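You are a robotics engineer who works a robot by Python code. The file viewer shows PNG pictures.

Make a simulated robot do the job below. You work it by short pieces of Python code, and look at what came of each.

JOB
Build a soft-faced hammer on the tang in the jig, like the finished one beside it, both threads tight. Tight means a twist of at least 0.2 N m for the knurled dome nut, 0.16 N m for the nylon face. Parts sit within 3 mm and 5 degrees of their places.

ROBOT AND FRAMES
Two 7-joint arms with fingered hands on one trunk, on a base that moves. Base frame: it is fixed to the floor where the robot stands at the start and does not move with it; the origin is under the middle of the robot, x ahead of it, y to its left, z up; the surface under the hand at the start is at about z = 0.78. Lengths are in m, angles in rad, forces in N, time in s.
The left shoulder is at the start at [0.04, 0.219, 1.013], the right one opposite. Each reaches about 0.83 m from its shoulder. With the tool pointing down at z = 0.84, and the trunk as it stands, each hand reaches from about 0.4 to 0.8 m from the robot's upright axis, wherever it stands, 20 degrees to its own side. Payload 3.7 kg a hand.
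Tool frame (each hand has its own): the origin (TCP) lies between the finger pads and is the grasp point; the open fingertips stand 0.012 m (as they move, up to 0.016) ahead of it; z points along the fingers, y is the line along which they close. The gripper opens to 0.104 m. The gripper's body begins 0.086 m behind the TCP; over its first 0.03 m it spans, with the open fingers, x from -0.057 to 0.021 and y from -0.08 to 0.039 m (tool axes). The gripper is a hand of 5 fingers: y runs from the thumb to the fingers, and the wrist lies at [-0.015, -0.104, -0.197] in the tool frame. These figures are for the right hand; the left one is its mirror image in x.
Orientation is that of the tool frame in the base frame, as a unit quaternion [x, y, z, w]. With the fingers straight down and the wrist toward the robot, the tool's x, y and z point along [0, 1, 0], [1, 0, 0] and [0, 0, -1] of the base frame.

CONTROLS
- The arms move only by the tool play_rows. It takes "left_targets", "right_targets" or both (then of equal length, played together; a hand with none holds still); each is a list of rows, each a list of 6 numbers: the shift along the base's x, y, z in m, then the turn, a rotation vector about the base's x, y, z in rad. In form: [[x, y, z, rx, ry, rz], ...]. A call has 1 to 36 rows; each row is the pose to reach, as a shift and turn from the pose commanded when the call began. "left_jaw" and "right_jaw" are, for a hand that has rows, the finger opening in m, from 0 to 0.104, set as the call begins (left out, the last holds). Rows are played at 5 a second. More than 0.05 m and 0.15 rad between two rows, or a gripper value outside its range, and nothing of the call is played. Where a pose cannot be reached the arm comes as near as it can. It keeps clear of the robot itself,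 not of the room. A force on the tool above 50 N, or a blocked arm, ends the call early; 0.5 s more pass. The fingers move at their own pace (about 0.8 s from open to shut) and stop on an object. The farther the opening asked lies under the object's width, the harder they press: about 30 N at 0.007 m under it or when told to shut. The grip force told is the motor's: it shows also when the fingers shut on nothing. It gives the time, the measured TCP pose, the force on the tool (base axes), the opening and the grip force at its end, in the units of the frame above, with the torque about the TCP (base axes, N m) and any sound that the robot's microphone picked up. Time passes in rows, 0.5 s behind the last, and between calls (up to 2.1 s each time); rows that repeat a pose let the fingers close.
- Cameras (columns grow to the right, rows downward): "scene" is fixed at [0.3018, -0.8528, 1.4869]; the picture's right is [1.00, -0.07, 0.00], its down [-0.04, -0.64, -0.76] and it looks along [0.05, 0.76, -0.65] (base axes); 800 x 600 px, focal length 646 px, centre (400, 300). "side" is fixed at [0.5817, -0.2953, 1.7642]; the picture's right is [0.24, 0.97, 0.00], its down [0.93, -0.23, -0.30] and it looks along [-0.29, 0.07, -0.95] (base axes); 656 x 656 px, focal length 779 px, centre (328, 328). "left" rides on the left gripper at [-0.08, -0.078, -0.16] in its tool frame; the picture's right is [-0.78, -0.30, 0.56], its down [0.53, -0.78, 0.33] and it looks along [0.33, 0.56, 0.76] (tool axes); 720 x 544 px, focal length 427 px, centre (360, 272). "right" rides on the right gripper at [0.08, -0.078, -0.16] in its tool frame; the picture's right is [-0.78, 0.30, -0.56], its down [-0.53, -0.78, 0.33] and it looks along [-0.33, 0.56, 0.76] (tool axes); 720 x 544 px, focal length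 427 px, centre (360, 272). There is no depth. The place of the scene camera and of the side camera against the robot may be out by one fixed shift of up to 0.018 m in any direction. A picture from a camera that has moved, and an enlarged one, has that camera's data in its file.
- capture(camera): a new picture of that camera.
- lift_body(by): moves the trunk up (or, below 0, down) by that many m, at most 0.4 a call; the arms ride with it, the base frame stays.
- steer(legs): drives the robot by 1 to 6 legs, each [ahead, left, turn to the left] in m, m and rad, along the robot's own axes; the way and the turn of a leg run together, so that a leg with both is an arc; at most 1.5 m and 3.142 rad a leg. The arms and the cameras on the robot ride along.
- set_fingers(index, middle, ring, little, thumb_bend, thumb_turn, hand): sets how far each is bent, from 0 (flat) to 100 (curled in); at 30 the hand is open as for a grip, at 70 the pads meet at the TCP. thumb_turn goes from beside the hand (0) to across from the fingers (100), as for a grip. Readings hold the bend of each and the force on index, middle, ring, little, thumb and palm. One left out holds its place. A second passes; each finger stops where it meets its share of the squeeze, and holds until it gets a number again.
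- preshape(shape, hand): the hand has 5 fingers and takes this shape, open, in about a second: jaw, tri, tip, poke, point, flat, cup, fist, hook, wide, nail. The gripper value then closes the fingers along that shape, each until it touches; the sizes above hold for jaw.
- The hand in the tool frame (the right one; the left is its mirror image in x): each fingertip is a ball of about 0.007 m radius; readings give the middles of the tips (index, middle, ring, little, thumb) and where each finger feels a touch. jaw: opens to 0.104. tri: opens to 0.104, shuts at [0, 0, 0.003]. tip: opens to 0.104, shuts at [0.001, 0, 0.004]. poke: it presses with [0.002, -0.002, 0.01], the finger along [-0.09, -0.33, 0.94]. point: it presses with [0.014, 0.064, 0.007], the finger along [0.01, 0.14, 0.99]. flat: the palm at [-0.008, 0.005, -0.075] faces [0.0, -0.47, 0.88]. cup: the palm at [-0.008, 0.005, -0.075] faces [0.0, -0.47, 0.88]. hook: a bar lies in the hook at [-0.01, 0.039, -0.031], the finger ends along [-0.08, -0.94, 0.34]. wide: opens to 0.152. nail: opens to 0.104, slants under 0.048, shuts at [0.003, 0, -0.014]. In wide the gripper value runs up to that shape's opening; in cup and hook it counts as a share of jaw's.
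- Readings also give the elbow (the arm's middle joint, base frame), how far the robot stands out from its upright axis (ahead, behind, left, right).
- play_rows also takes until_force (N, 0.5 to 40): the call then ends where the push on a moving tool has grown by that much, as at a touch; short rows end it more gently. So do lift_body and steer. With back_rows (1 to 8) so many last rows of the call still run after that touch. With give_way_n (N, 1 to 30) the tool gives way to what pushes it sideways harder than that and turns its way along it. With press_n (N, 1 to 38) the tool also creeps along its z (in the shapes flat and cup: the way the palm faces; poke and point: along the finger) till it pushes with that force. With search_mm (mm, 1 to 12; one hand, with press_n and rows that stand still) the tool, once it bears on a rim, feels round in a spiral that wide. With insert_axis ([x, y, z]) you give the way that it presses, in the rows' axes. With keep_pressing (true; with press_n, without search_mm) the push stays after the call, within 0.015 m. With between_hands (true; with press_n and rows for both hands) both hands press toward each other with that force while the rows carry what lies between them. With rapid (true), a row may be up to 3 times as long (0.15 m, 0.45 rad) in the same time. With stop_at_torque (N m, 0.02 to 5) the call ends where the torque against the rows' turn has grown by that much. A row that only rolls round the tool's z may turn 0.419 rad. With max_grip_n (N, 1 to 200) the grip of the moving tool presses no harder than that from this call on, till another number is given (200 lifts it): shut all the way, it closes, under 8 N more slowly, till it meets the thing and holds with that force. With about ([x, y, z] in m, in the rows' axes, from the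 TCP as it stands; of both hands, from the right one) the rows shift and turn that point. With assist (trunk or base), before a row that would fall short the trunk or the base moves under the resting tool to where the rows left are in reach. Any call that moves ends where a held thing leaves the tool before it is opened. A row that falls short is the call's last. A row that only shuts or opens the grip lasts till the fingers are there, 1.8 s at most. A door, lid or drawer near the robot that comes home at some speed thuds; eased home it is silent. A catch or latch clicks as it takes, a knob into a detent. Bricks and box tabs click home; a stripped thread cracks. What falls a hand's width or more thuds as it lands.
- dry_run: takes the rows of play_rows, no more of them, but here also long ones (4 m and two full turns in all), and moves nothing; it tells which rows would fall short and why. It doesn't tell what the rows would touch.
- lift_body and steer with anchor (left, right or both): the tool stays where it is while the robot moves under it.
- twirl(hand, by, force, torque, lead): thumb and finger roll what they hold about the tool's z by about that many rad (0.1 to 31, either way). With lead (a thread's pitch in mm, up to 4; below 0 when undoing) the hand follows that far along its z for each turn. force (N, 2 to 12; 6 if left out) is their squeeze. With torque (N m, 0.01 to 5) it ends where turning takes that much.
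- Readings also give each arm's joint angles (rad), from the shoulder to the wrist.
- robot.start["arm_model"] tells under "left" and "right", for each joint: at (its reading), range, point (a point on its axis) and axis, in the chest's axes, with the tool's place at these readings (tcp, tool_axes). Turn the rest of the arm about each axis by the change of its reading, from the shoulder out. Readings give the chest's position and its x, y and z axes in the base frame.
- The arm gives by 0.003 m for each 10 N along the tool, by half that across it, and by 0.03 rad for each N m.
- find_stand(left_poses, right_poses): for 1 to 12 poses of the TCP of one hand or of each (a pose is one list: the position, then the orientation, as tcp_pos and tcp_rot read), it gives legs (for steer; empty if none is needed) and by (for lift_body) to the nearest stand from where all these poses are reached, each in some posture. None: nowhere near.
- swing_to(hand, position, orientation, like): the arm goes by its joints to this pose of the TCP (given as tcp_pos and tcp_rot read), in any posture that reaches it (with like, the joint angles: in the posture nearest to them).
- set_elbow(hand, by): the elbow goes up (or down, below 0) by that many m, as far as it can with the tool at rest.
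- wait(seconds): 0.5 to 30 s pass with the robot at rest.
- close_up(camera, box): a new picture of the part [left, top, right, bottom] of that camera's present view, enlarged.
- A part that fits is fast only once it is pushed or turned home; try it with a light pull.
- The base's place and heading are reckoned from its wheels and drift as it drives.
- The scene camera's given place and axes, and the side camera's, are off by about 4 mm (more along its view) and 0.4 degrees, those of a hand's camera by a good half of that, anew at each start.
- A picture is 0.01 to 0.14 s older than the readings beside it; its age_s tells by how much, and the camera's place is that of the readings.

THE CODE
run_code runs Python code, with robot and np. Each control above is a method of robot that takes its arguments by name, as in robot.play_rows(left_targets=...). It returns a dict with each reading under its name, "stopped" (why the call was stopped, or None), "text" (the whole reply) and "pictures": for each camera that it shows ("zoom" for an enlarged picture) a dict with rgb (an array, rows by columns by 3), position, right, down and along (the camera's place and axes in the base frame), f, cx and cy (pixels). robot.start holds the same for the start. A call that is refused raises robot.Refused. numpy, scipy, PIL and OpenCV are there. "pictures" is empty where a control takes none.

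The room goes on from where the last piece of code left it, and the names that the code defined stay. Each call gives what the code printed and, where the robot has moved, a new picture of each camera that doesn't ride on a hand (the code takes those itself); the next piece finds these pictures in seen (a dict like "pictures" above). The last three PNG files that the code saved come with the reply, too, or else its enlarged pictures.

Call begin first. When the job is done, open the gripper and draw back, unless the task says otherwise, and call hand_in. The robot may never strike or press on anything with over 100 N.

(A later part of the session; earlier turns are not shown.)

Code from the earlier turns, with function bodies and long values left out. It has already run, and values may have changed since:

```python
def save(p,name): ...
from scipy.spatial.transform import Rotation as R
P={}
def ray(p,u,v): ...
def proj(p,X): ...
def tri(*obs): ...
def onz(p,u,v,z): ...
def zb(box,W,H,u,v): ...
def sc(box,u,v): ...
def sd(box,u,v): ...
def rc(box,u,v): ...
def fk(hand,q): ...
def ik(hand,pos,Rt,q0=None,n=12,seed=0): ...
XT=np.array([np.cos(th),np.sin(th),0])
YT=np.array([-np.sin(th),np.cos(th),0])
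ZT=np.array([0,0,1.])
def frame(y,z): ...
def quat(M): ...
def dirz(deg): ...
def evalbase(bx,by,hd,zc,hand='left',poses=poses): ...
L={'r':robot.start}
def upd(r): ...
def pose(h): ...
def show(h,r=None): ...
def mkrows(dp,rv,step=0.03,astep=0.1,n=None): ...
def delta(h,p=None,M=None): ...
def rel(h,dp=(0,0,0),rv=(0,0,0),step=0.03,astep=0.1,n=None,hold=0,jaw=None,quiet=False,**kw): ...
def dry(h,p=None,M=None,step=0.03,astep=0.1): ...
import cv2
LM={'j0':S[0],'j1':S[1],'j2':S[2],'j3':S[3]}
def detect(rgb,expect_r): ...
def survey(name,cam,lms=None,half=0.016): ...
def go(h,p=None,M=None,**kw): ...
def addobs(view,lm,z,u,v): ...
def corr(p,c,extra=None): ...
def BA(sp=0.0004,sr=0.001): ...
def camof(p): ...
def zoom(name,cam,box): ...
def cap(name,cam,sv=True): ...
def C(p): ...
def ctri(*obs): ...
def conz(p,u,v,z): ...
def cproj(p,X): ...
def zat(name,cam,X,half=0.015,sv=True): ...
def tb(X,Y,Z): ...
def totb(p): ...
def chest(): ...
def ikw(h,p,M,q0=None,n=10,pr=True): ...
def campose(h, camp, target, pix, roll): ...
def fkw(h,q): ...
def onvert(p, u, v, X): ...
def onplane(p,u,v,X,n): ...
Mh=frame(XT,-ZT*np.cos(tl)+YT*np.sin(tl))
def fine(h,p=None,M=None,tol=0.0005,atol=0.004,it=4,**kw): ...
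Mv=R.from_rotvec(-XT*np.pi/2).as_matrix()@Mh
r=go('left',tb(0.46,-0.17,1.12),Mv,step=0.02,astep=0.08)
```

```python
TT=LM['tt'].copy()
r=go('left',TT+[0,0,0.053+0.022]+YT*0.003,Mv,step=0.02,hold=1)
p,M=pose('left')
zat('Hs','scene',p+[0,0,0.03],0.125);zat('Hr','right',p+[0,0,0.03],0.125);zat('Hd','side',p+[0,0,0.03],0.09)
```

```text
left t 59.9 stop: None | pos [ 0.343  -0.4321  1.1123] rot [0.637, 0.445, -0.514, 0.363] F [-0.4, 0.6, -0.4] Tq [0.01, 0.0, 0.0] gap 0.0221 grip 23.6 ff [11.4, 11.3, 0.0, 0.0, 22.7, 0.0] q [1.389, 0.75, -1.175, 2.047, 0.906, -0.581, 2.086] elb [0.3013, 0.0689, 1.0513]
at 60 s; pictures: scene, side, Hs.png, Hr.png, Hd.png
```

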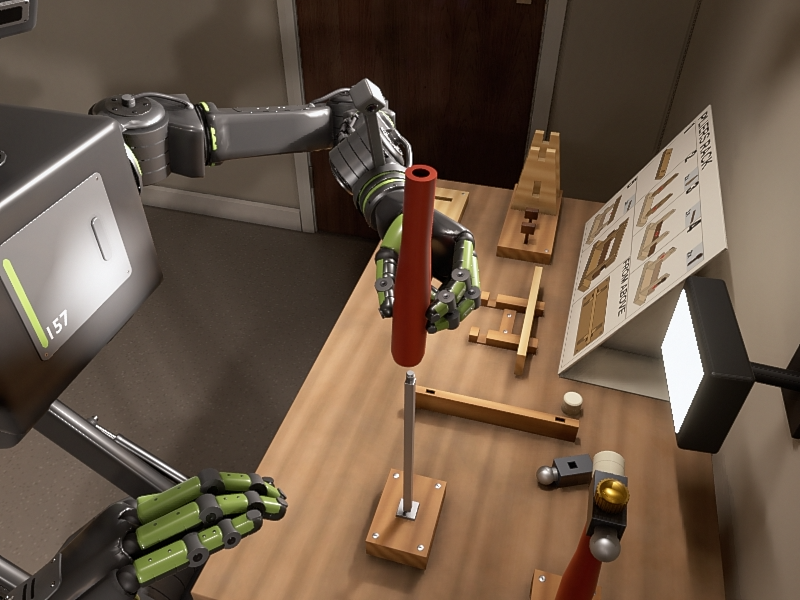

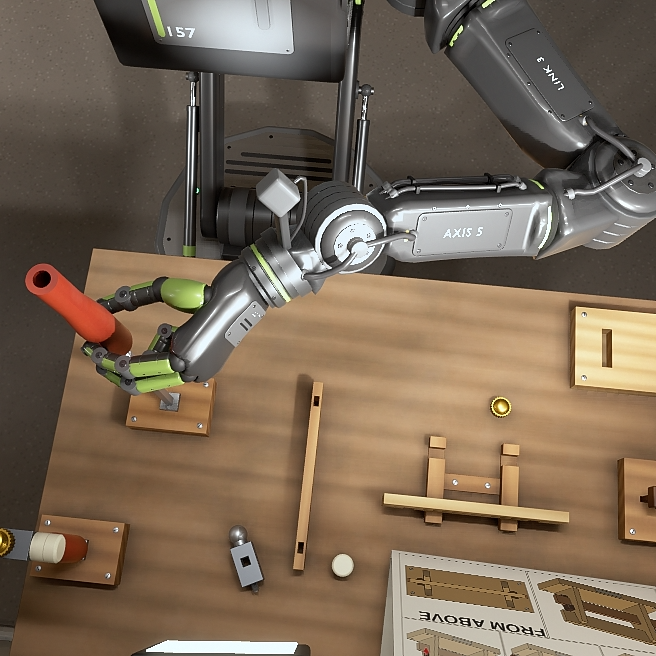

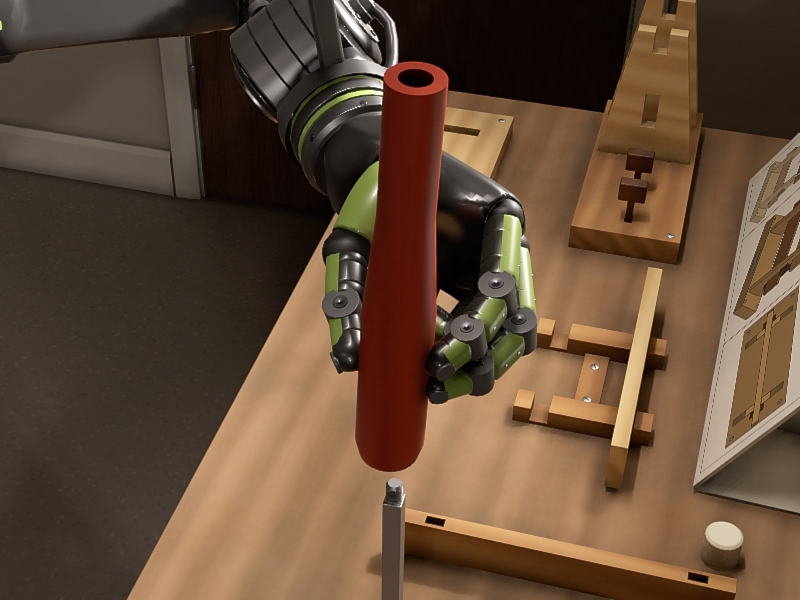

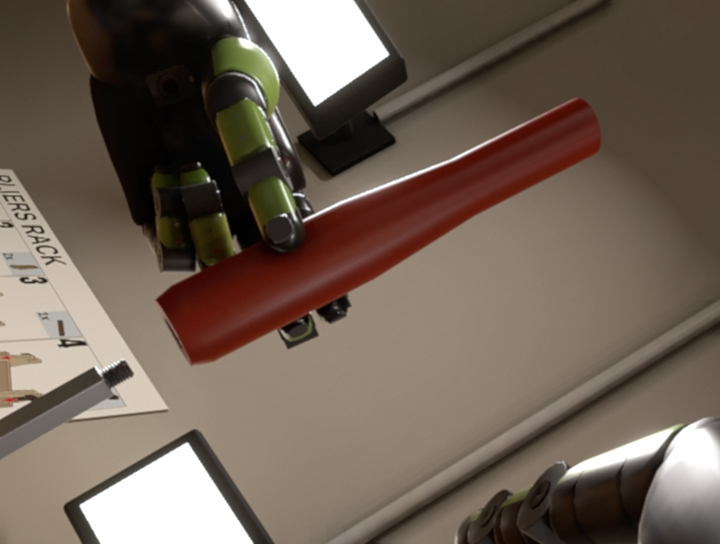

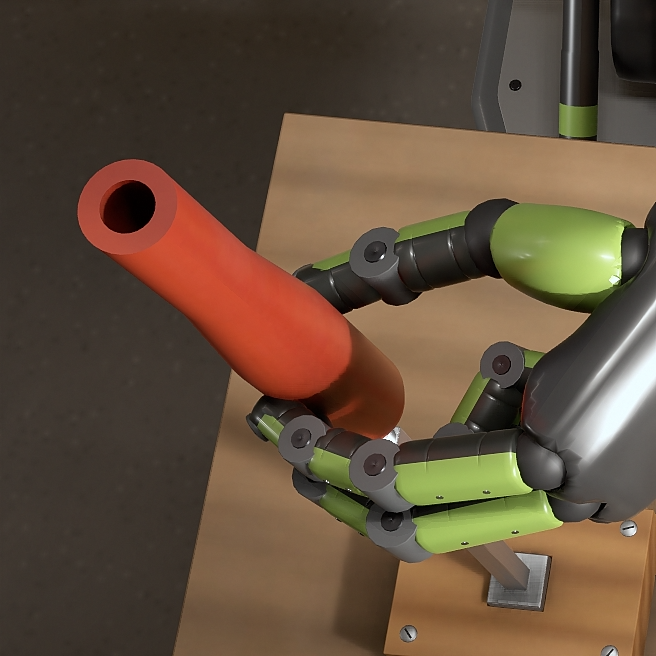

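```python
from scipy.ndimage import map_coordinates
def redness(rgb):
    im=np.asarray(rgb).astype(float);return (im[...,0]-im[...,1])/(im[...,0]+im[...,1]+8)
def sil_mid(name,A,ax,r,thr=0.36):
    # bisector ray of the two silhouette edges across the axis at point A
    p=C(name);rd=cv2.GaussianBlur(redness(P[name]['rgb']),(0,0),1.0)
    v=A-p['position'];side=np.cross(ax,v);side/=np.linalg.norm(side)
    t=np.linspace(-r-0.007,r+0.007,600);uv=np.array([proj(p,A+side*a) for a in t])
    val=map_coordinates(rd,[uv[:,1]-.5,uv[:,0]-.5],order=1,mode='nearest');idx=np.where(val>thr)[0]
    return t[idx[0]],t[idx[-1]],side,val
def darkcentre(name):
    im=np.asarray(P[name]['rgb']).astype(np.float32);g=cv2.GaussianBlur(im[...,0],(0,0),2);H,W=g.shape
    rd=redness(im);ring=np.percentile(g[rd>0.36],60);m=(g<0.6*ring).astype(np.uint8)
    cs,_=cv2.findContours(m,cv2.RETR_EXTERNAL if False else cv2.RETR_LIST,cv2.CHAIN_APPROX_NONE);best=None
    for c in cs:
        if len(c)<150: continue
        x,y,w,h=cv2.boundingRect(c)
        if x<2 or y<2 or x+w>W-2 or y+h>H-2: continue
        e=cv2.fitEllipse(c);fill=cv2.contourArea(c)/(np.pi*e[1][0]*e[1][1]/4)
        d=np.hypot(e[0][0]-W/2,e[0][1]-H/2)
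        if abs(fill-1)<0.03 and(best is None or max(e[1])<max(best[1][1])): best=(d,e)
    return best[1][0][0]+.5,best[1][0][1]+.5,best[1][1]
top0=ctri(('Hs',416,78),('Hd',127,206))[0];print(totb(top0-TT))
zat('t1','scene',top0,0.018,sv=False);zat('t2','side',top0,0.018,sv=False)
a=darkcentre('t1');b=darkcentre('t2');print(a,b)
top,e=ctri(('t1',*a[:2]),('t2',*b[:2]));print(totb(top-TT),e)
B0=TT+[0,0,0.02]
zat('b1','scene',B0,0.03);zat('b2','right',B0,0.03)
print(cproj('b1',TT),cproj('b2',TT))
```

```text
[ 0.0059 -0.0023  0.2105]
(400.8137512207031, 303.296875, (105.63912963867188, 212.8081512451172)) (338.23992919921875, 333.6893615722656, (200.06695556640625, 242.09527587890625))
[ 0.0059 -0.0019  0.21  ] [0.0001 0.0001]
[397.6237 440.9848] [200.2464 362.3847]
at 60 s; pictures: b1.png, b2.png
```

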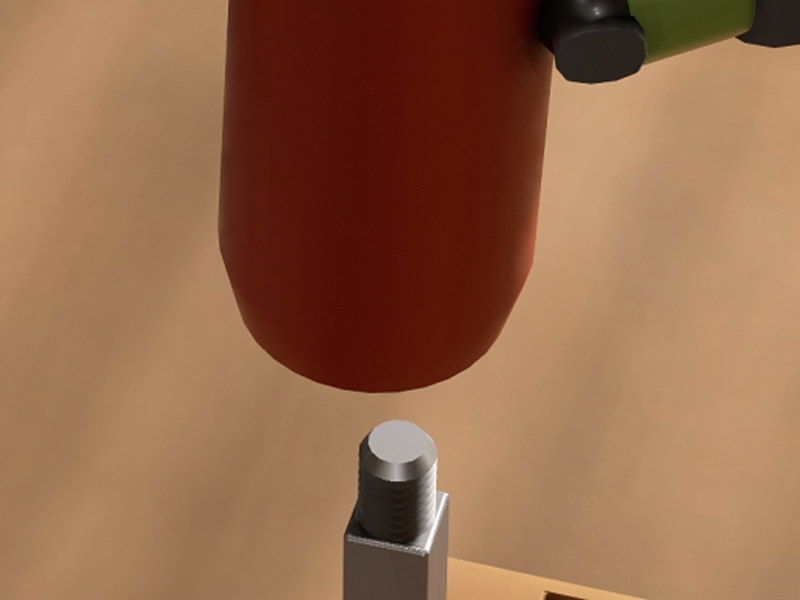

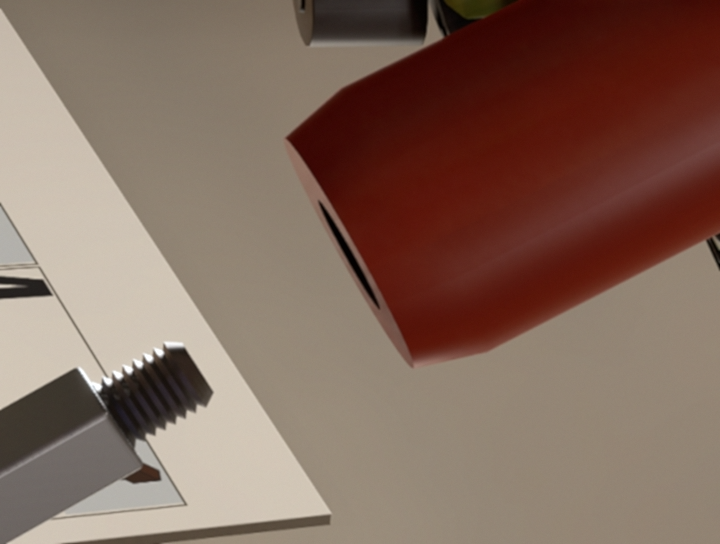

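```python
def anchor(name,X,u,v):
    d=np.array([u,v])-cproj(name,X);P[name]=dict(P[name],cx=P[name]['cx']+d[0],cy=P[name]['cy']+d[1]);return d
def handle_bottom(top,B,names):
    for it in range(3):
        ax=(top-B)/np.linalg.norm(top-B);B=top-0.1903*ax;A=[];b=[]
        for nm in names:
            for s_ in (0.012,0.015,0.018):
                lo_,hi_,side,_=sil_mid(nm,B+ax*s_,ax,0.0155)
                A.append(side[:2]*(1-s_/0.19));b.append((lo_+hi_)/2)
                if it==2 and s_==0.015: print(nm,'width',round(hi_-lo_,4))
        d=np.linalg.lstsq(np.array(A),np.array(b),rcond=None)[0];B=B+np.r_[d,0]
    return B,(top-B)/np.linalg.norm(top-B)
print(anchor('b2',TT,198.5,368),anchor('b1',TT,398,441))
B,ax=handle_bottom(top,TT+[-0.002,0,0.02],['b1','b2']);print(totb(B-TT),totb(ax),cproj('b2',B))
rv=np.cross(ax,ZT);p,M=pose('left')
goal=TT+[0,0,0.006]
r=rel('left',goal-B,rv,n=4,hold=1,about=(B-p).tolist())
def meas_handle(B0):
    t0=B0+[0,0,0.1903]
    zat('t1','scene',t0,0.02,sv=False);zat('t2','side',t0,0.02,sv=False)
    top,e=ctri(('t1',*darkcentre('t1')[:2]),('t2',*darkcentre('t2')[:2]));print('top',np.round(totb(top-TT)*1000,2),e)
    zat('b1','scene',TT+[0,0,0.008],0.026);zat('b2','right',TT+[0,0,0.008],0.026);print(cproj('b1',TT),cproj('b2',TT))
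    return top
top=meas_handle(goal)
```

```text
[-1.7464  5.6153] [0.3763 0.0152]
b1 width 0.0286
b2 width 0.03
[-0.0034  0.0003  0.0199] [ 0.0485 -0.0118  0.9988] [344.6086 254.5708]
left t 61.6 stop: None | pos [ 0.3428 -0.433   1.0987] rot [0.642, 0.432, -0.507, 0.38] F [-0.7, 0.2, -1.3] Tq [0.01, 0.0, 0.02] gap 0.022 grip 24.5 ff [11.6, 10.9, 0.1, 0.0, 22.6, 0.0] q [1.319, 0.75, -1.159, 2.061, 0.805, -0.546, 2.094] elb [0.2984, 0.0727, 1.036]
top [ -1.29   2.   196.83] [0.0001 0.0001]
[398.8345 365.4132] [286.3051 313.7   ]
at 62 s; pictures: scene, side, b1.png, b2.png
```

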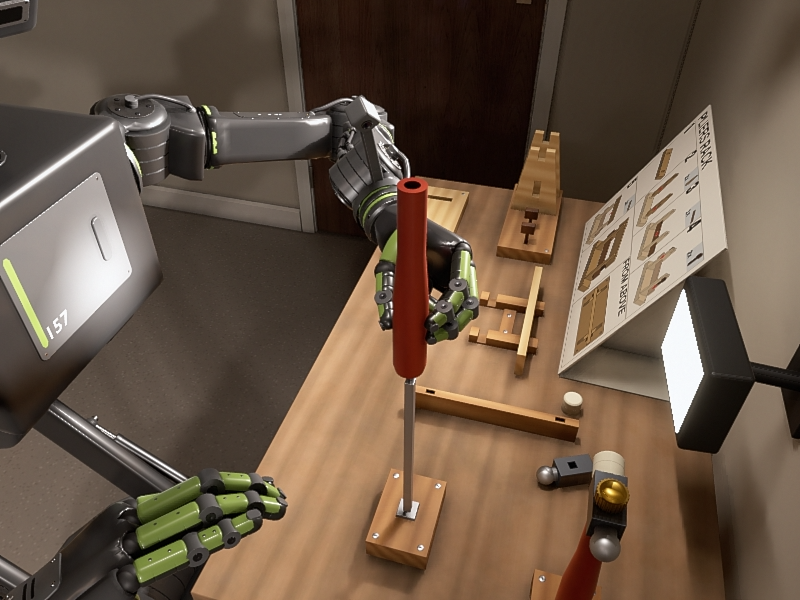

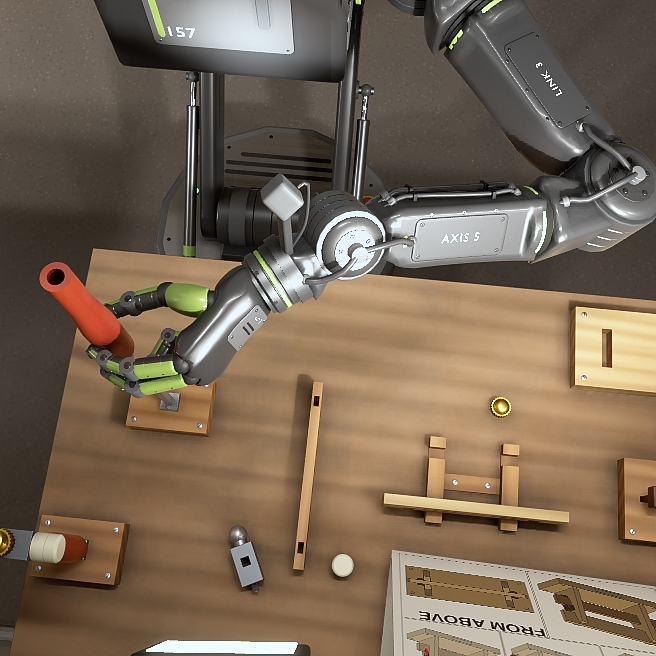

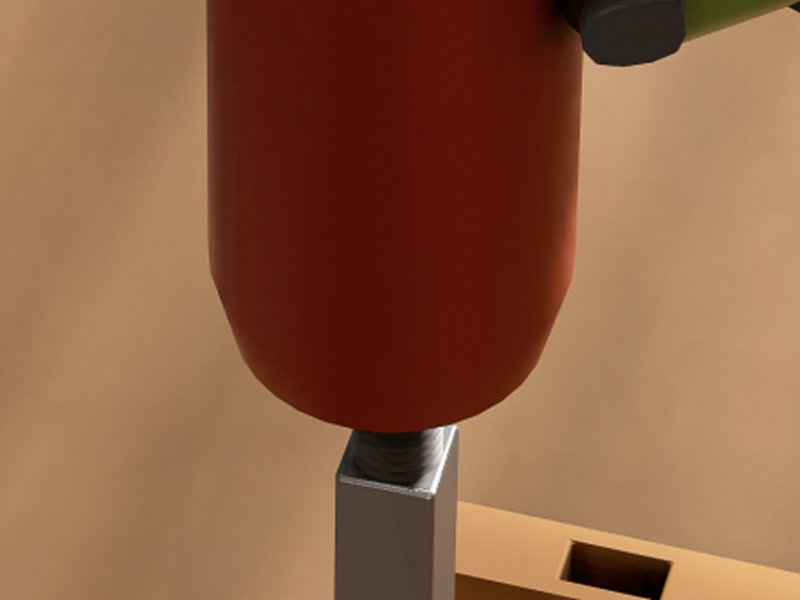

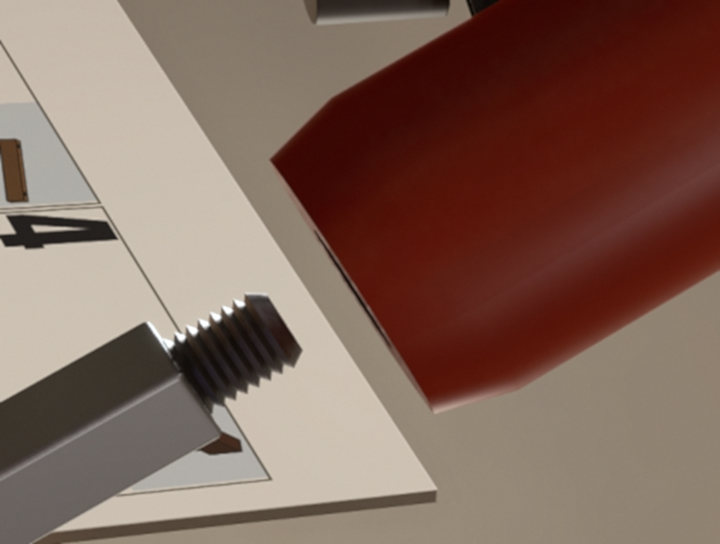

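```python
def sil_mid(name,A,ax,r,w=0.003):
    p=C(name);im=cv2.GaussianBlur(np.asarray(P[name]['rgb']).astype(np.float32),(0,0),1.0)
    v=A-p['position'];side=np.cross(ax,v);side/=np.linalg.norm(side);out=[]
    for sg in(-1,1):
        t=np.linspace(sg*r-w,sg*r+w,240);val=0
        for o in np.linspace(-0.001,0.001,5):
            uv=np.array([proj(p,A+ax*o+side*a) for a in t])
            val=val+np.array([map_coordinates(im[...,c],[uv[:,1]-.5,uv[:,0]-.5],order=1,mode='nearest') for c in range(3)])
        g=np.linalg.norm(val[:,6:]-val[:,:-6],axis=0);out.append(t[3:-3][np.argmax(g)])
    return out[0],out[1],side,None
dR=anchor('b2',TT,283.5,322.5);print(dR)
B,ax=handle_bottom(top,TT+[0,0,0.006],['b1','b2']);print(totb(B-TT)*1000,totb(ax),cproj('b2',B))
```

```text
[-2.8051  8.8   ]
b1 width 0.031
b2 width 0.0309
[-0.4789 -1.2906  6.5632] [-0.0043  0.0173  0.9998] [347.1183 292.6778]
at 62 s; pictures: none, as the robot has not moved
```

```python
p,M=pose('left');B=B+YT*0.00015
r=rel('left',np.r_[(TT-B)[:2],-0.003],np.cross(ax,ZT),n=3,hold=1,about=(B-p).tolist(),quiet=True)
r=rel('left',[0,0,-0.008],n=4,hold=1,until_force=2.5)
top=meas_handle(TT-[0,0,0.0045])
```

```text
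left t 63.7 stop: None | pos [ 0.3448 -0.431   1.0886] rot [0.646, 0.433, -0.506, 0.374] F [-0.7, 0.3, -1.3] Tq [0.0, 0.0, 0.01] gap 0.022 grip 24.5 ff [10.7, 12.5, 0.0, 0.0, 23.5, 0.1] q [1.311, 0.764, -1.196, 2.053, 0.791, -0.508, 2.087] elb [0.2949, 0.0757, 1.0391]
top [ -3.77   4.37 184.66] [0.0001 0.0001]
[398.8345 365.4132] [286.5    313.7727]
at 64 s; pictures: scene, side, b1.png, b2.png
```

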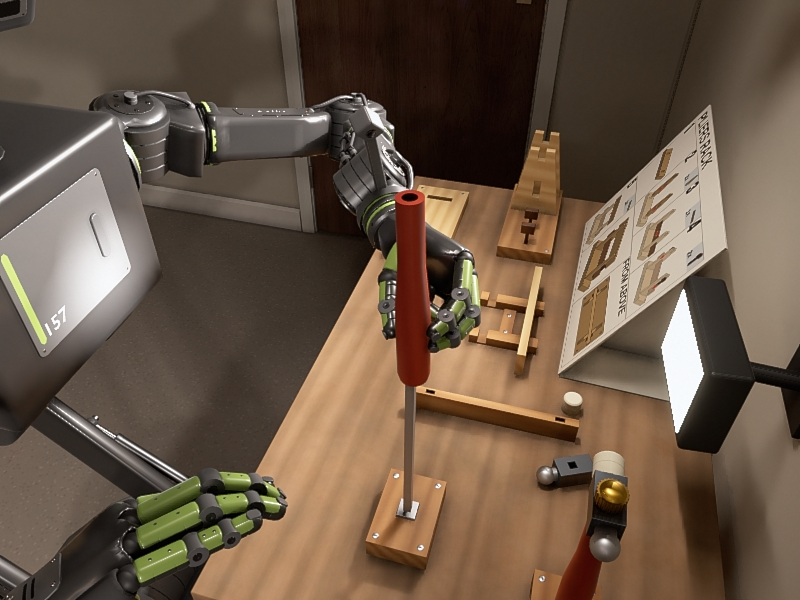

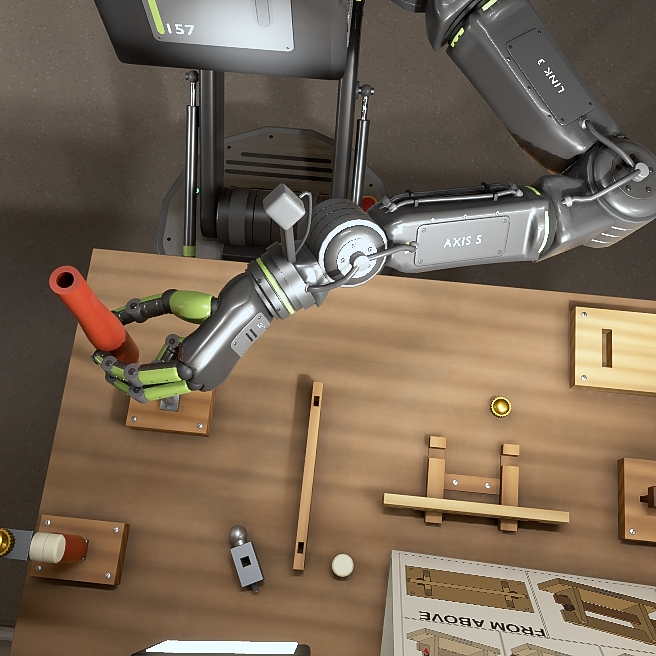

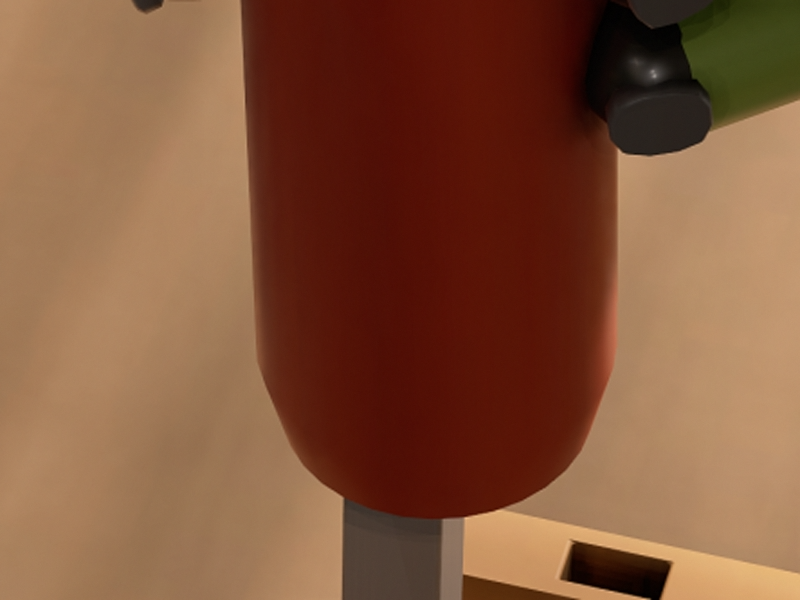

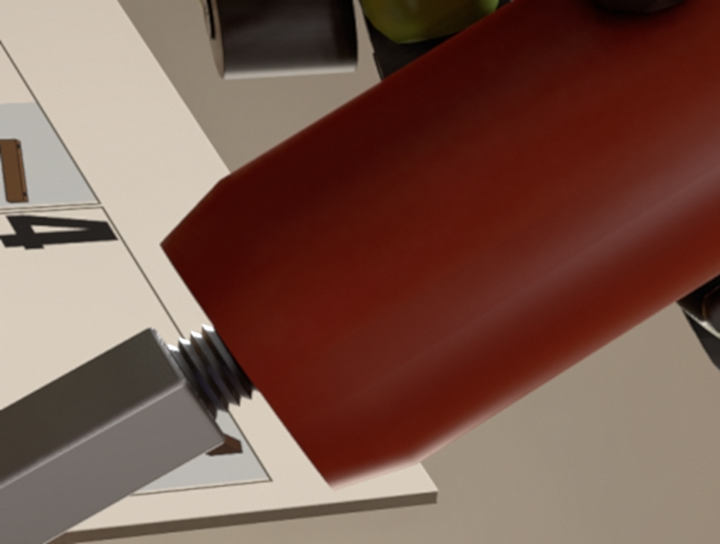

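```python
P['b2']=dict(P['b2'],cx=P['b2']['cx']+dR[0],cy=P['b2']['cy']+dR[1])
B,ax=handle_bottom(top,TT+[0.002,0,-0.0045],['b1','b2']);print(totb(B-TT)*1000,totb(ax),cproj('b2',B))
r=upd(robot.wait(seconds=2));show('left');print(r['left_mean force'],r['left_touch'],r['left_fingertips'],r['chest position'])
top=meas_handle(B);cap('l2','left')
```

```text
b1 width 0.031
b2 width 0.0303
[ 3.281   0.9758 -5.4753] [-0.0371  0.0178  0.9992] [244.5865 368.5599]
left t 65.7 stop: None | pos [ 0.3447 -0.4311  1.0888] rot [0.645, 0.432, -0.506, 0.374] F [-0.3, 0.6, -0.2] Tq [-0.01, 0.0, -0.03] gap 0.0219 grip 24.5 ff [10.9, 12.0, 0.1, 0.0, 22.8, 0.0] q [1.311, 0.764, -1.196, 2.053, 0.791, -0.508, 2.087] elb [0.2949, 0.0757, 1.0391]
[-0.19, -0.1, -0.67] [[-0.0093, 0.0153, 0.0043], [0.0087, 0.0135, 0.0043], None, None, [-0.0003, -0.0145, 0.0032]] [[-0.0089, 0.0181, 0.0044], [0.0085, 0.0189, 0.0038], [0.0248, -0.005, -0.0648], [0.0373, -0.0058, -0.0704], [0.0008, -0.0196, 0.0025]] [-0.1035, -0.2372, 1.0926]
top [ -1.19   1.03 186.15] [0.0001 0.0001]
[398.8345 365.4132] [286.3884 313.4362]
at 66 s; pictures: scene, side, b1.png, b2.png, l2.png
```

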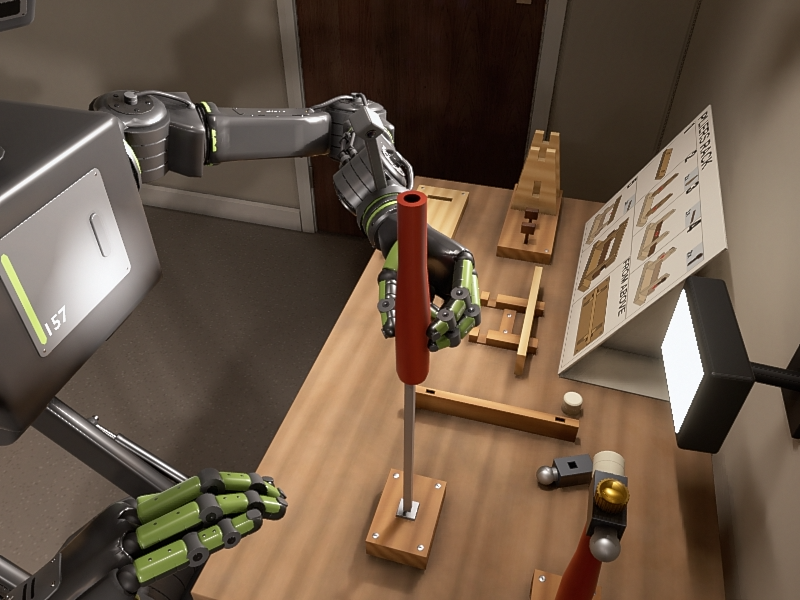

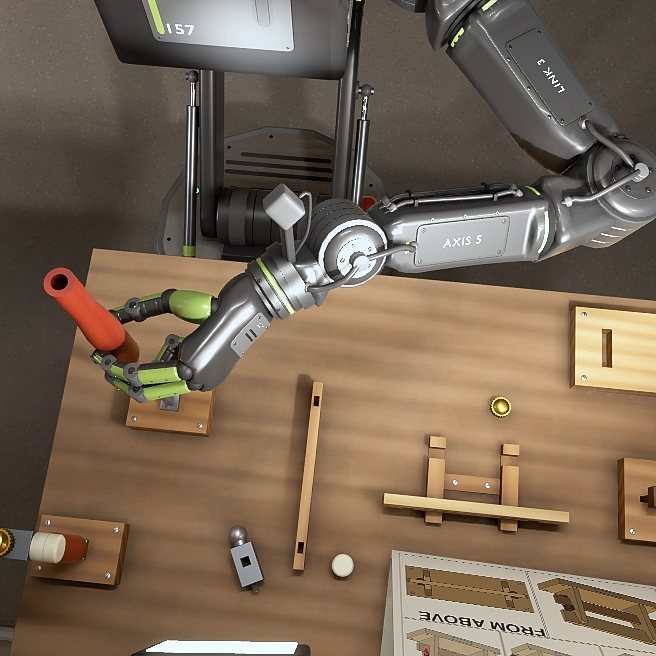

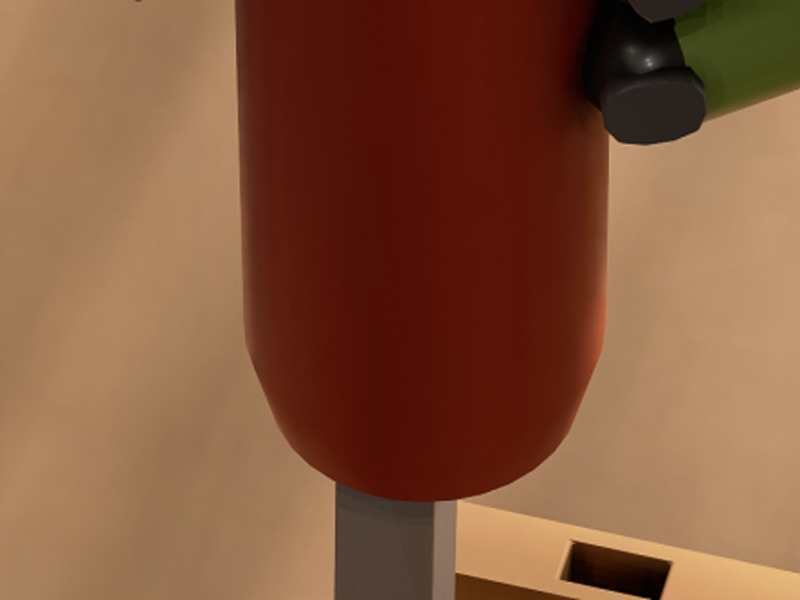

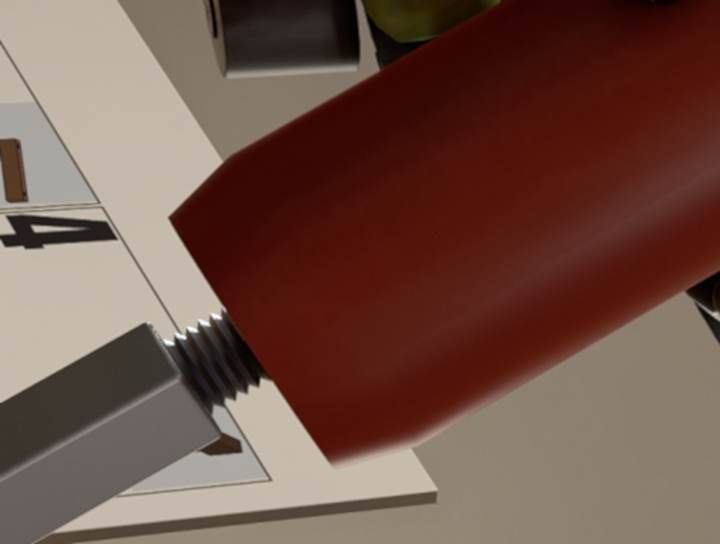

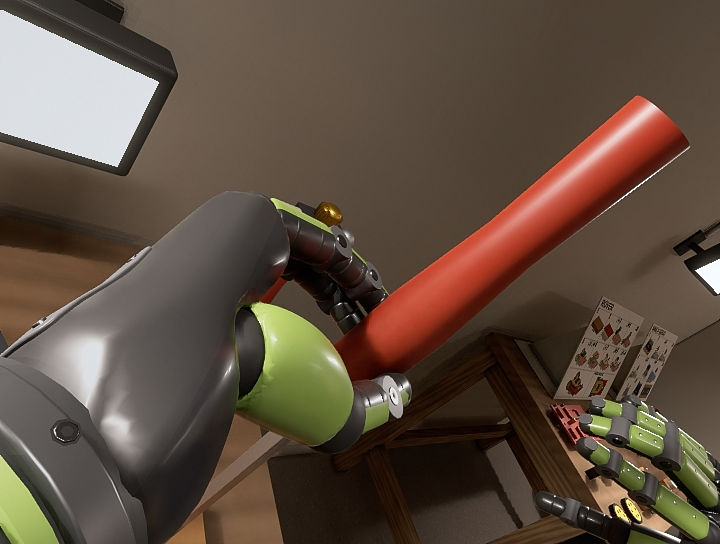

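```python
import io,contextlib
def hstate(B0):
    with contextlib.redirect_stdout(io.StringIO()):
        top=meas_handle(B0)
        P['b2']=dict(P['b2'],cx=P['b2']['cx']+dR[0],cy=P['b2']['cy']+dR[1])
        B,ax=handle_bottom(top,B0,['b1','b2'])
    print('B',np.round(totb(B-TT)*1000,2),'ax',np.round(totb(ax)[:2],4));return B,ax
SS=[]
for i in range(5):
    B,ax=hstate(B);SS.append(np.r_[B,ax]);r=upd(robot.wait(seconds=0.7));print('   ',r['left_finger forces'],r['left_bend'],r['left_mean force'])
```

```text
B [ 1.87  1.82 -4.12] ax [-0.0161 -0.0041]
    [10.9, 11.9, 0.0, 0.0, 23.0, 0.0] [61.0, 61.0, 100.0, 100.0, 60.0, 100.0] [0.19, 0.22, -0.93]
B [ 1.88  1.89 -4.1 ] ax [-0.0161 -0.0045]
    [10.9, 11.9, 0.0, 0.0, 22.9, 0.1] [61.0, 61.0, 100.0, 100.0, 60.0, 100.0] [-0.36, -0.02, -0.88]
B [ 1.87  1.86 -4.11] ax [-0.016  -0.0044]
    [10.9, 12.1, 0.1, 0.1, 22.9, 0.1] [61.0, 61.0, 100.0, 100.0, 60.0, 100.0] [0.15, 0.0, -0.78]
B [ 1.86  1.84 -4.15] ax [-0.0161 -0.0045]
    [10.9, 12.0, 0.0, 0.0, 22.8, 0.0] [61.0, 61.0, 100.0, 100.0, 60.0, 100.0] [-0.17, 0.0, -0.47]
B [ 1.88  1.82 -4.11] ax [-0.0161 -0.0042]
    [10.9, 12.0, 0.0, 0.0, 22.9, 0.0] [61.0, 61.0, 100.0, 100.0, 60.0, 100.0] [0.06, -0.11, -0.43]
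at 69 s; pictures: scene, side, b1.png, b2.png
```

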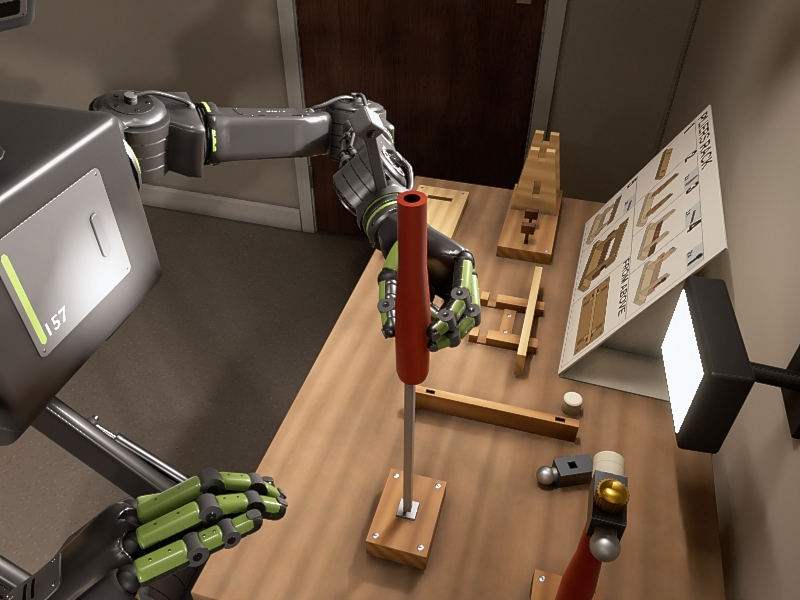

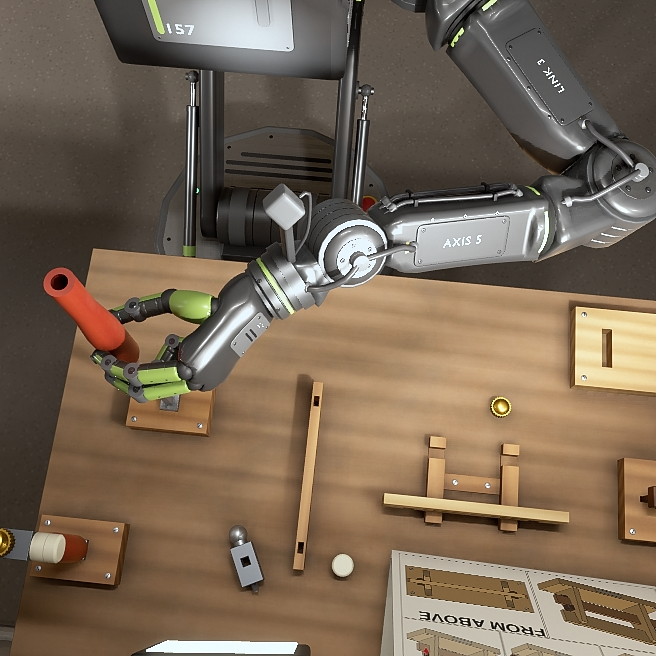

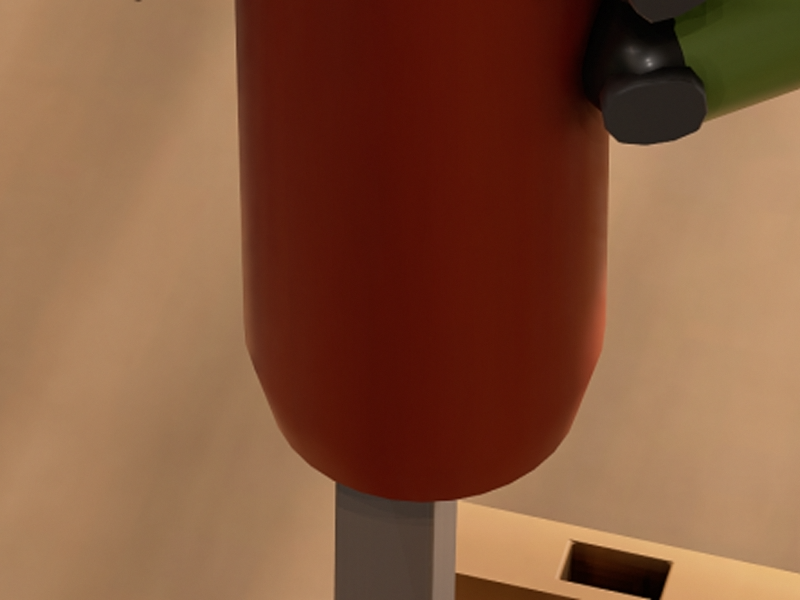

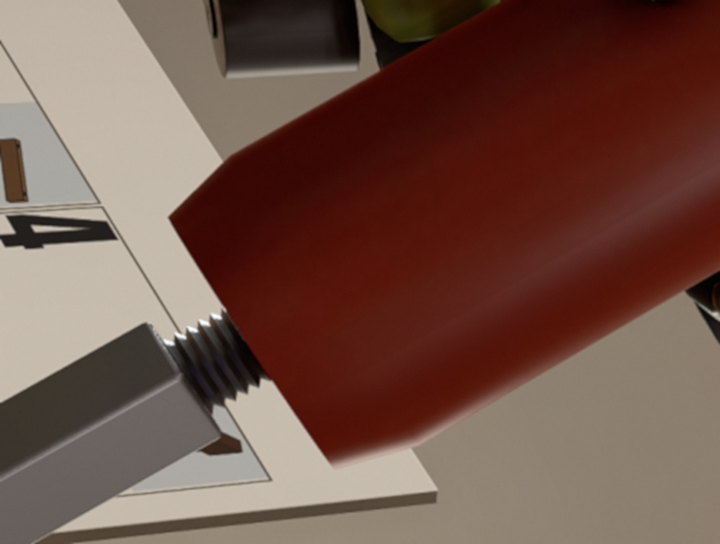

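```python
def hcorrect(B,ax,dz=0,g=1.0):
    p,M=pose('left')
    r=rel('left',np.r_[g*(TT-B)[:2],dz],g*np.cross(ax,ZT),n=2,hold=2,about=(B-p).tolist(),quiet=True)
    r=upd(robot.wait(seconds=1.0));print('  F',r['left_mean force'],r['left_finger forces'])
    return hstate(np.r_[TT[:2],B[2]+dz])
B,ax=hcorrect(B,ax,-0.002)
if np.linalg.norm((B-TT)[:2])>0.0004: B,ax=hcorrect(B,ax,0,0.8)
```

```text
F [-0.1, -0.14, -0.48] [10.8, 12.1, 0.0, 0.0, 22.9, 0.0]
B [-0.91  0.04 -5.88] ax [-0.0016 -0.0031]
  F [0.18, -0.26, -0.47] [12.1, 11.0, 0.0, 0.0, 23.0, 0.1]
B [-3.27  1.27 -5.05] ax [ 0.051  -0.0329]
at 73 s; pictures: scene, side, b1.png, b2.png
```

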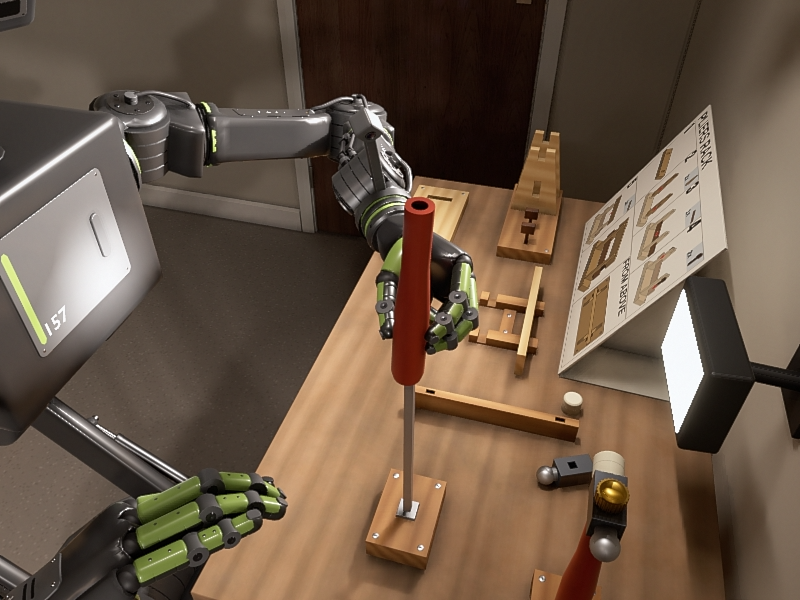

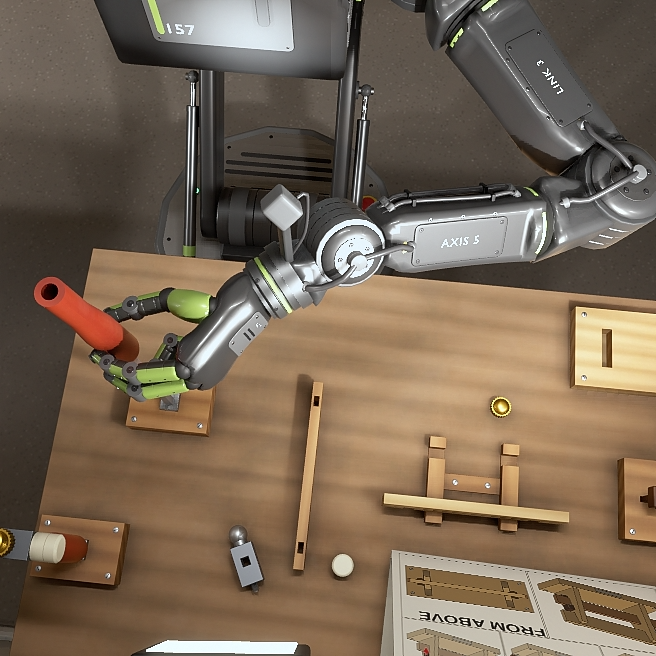

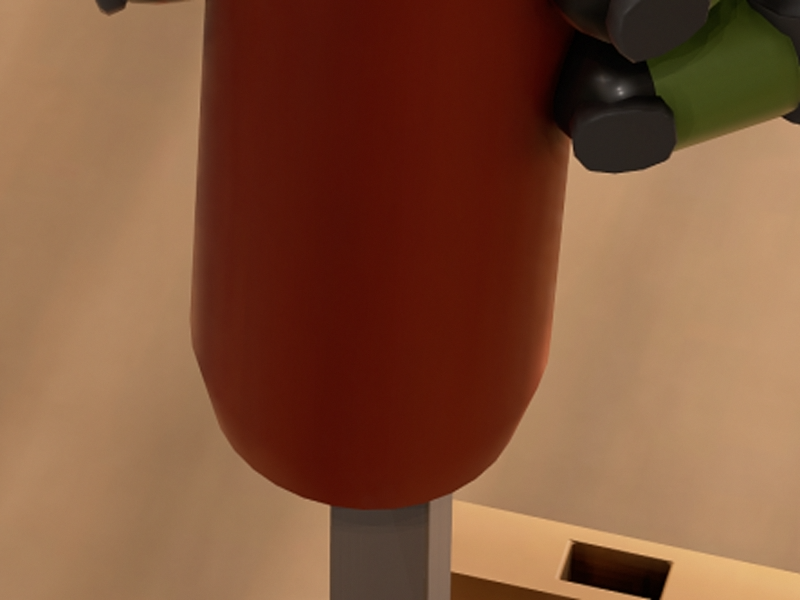

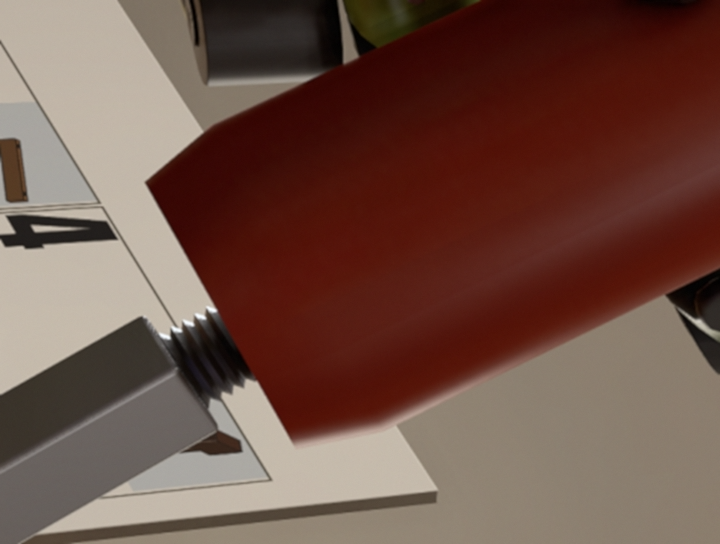

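```python
r=rel('left',hold=4,max_grip_n=200);B,ax=hstate(B)
for i in range(3):
    r=rel('left',[0,0,0.0005*(-1)**i],hold=3,quiet=True);print(r['left_grip_force'],r['left_finger forces'],r['left_fingertips'][:2],r['left_fingertips'][4]);B,ax=hstate(B)
```

```text
left t 74.1 stop: None | pos [ 0.343  -0.433   1.0862] rot [0.642, 0.436, -0.509, 0.371] F [-0.1, -0.1, 0.0] Tq [-0.02, 0.01, 0.0] gap 0.021 grip 30.2 ff [14.7, 14.6, 0.0, 0.0, 29.3, 0.0] q [1.306, 0.759, -1.192, 2.056, 0.791, -0.518, 2.096] elb [0.2984, 0.0713, 1.0365]
B [-2.74  1.27 -5.79] ax [ 0.0465 -0.0303]
29.6 [14.6, 15.8, 0.0, 0.1, 30.3, 0.0] [[-0.0089, 0.0176, 0.0041], [0.0079, 0.0185, 0.0035]] [0.0012, -0.0198, 0.0027]
B [ 0.88  0.05 -5.37] ax [-0.0263 -0.0185]
29.8 [14.4, 15.8, 0.1, 0.0, 30.3, 0.1] [[-0.0089, 0.0176, 0.0041], [0.0079, 0.0185, 0.0035]] [0.0017, -0.0203, 0.0033]
B [ 1.99  0.11 -5.58] ax [-0.0456 -0.0165]
29.9 [15.2, 14.7, 0.1, 0.0, 29.9, 0.0] [[-0.0092, 0.0195, 0.004], [0.0079, 0.0185, 0.0035]] [-0.0006, -0.0197, 0.0032]
B [ 0.63  0.19 -5.19] ax [-0.0224 -0.0183]
at 77 s; pictures: scene, side, b1.png, b2.png
```

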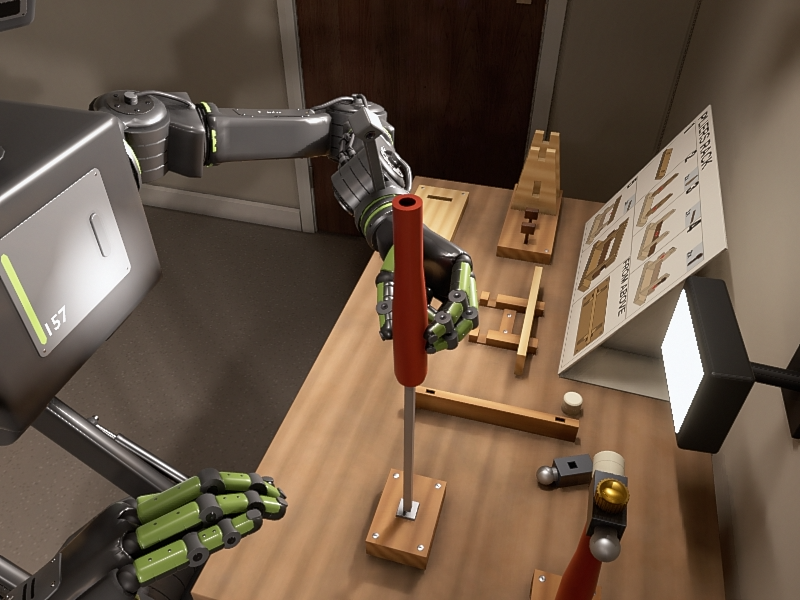

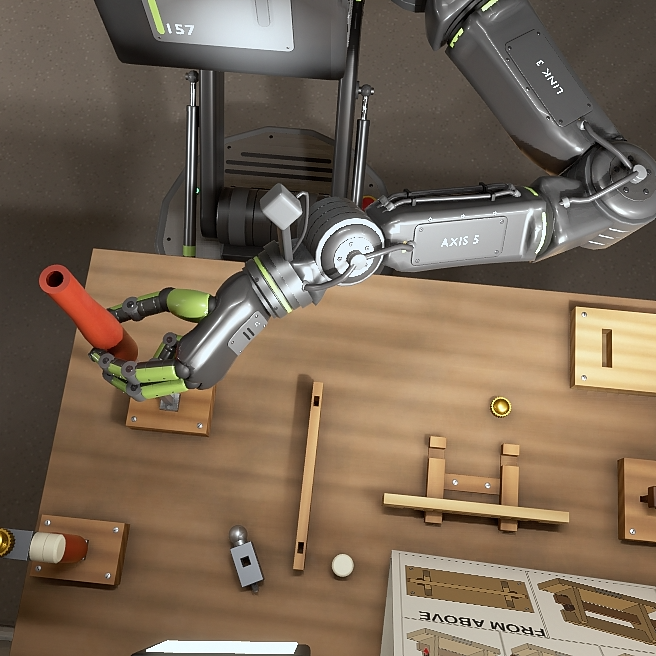

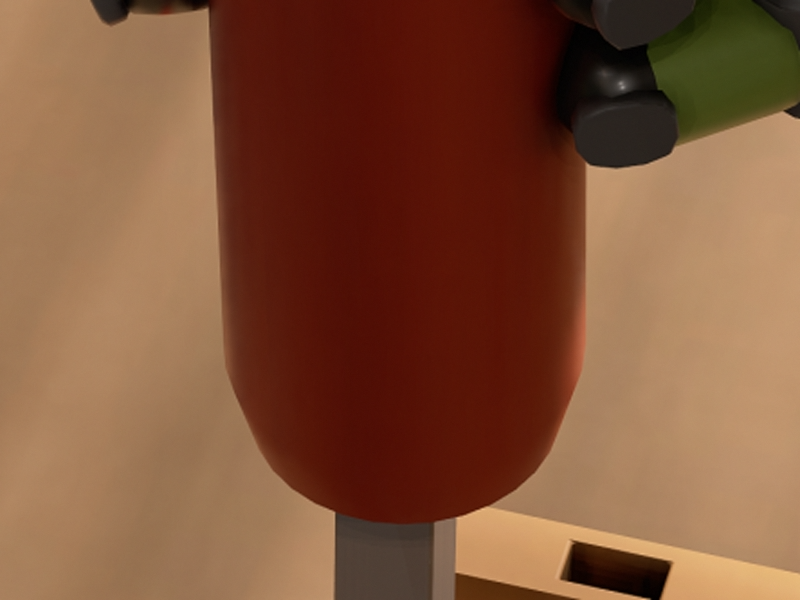

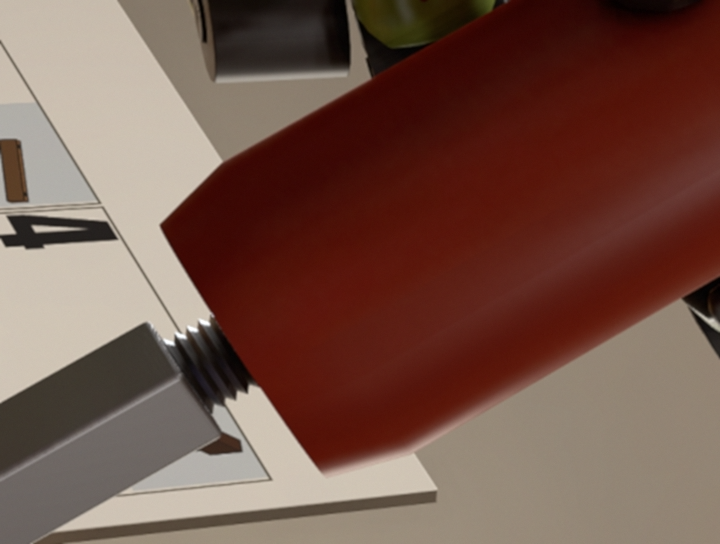

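```python
G=B+ax*0.054;p,M=pose('left')
r=rel('left',np.r_[(TT-G)[:2],-0.002],XT*(-0.016),n=2,hold=2,about=(G-p).tolist(),quiet=True);B,ax=hstate(B-[0,0,0.002])
r=rel('left',[0,0,-0.010],n=8,until_force=2.5)
B,ax=hstate(B-[0,0,0.004])
```

```text
B [ 2.34  1.41 -7.29] ax [-0.02   -0.0049]
left t 79.7 stop: stopped in row 7 (left hand): the force on the tool changed by as much as was asked; the commanded pose now lies on the row's line, as far along as the tool got | pos [ 0.3435 -0.4331  1.0783] rot [0.638, 0.435, -0.515, 0.373] F [0.7, -0.3, -0.1] Tq [-0.05, -0.02, 0.01] gap 0.02 grip 30.0 ff [15.8, 13.7, 0.0, 0.0, 29.4, 0.1] q [1.271, 0.759, -1.183, 2.053, 0.768, -0.501, 2.1] elb [0.2975, 0.0737, 1.0299]
B [  2.74   6.47 -11.94] ax [ 0.0461 -0.0229]
at 80 s; pictures: scene, side, b1.png, b2.png
```

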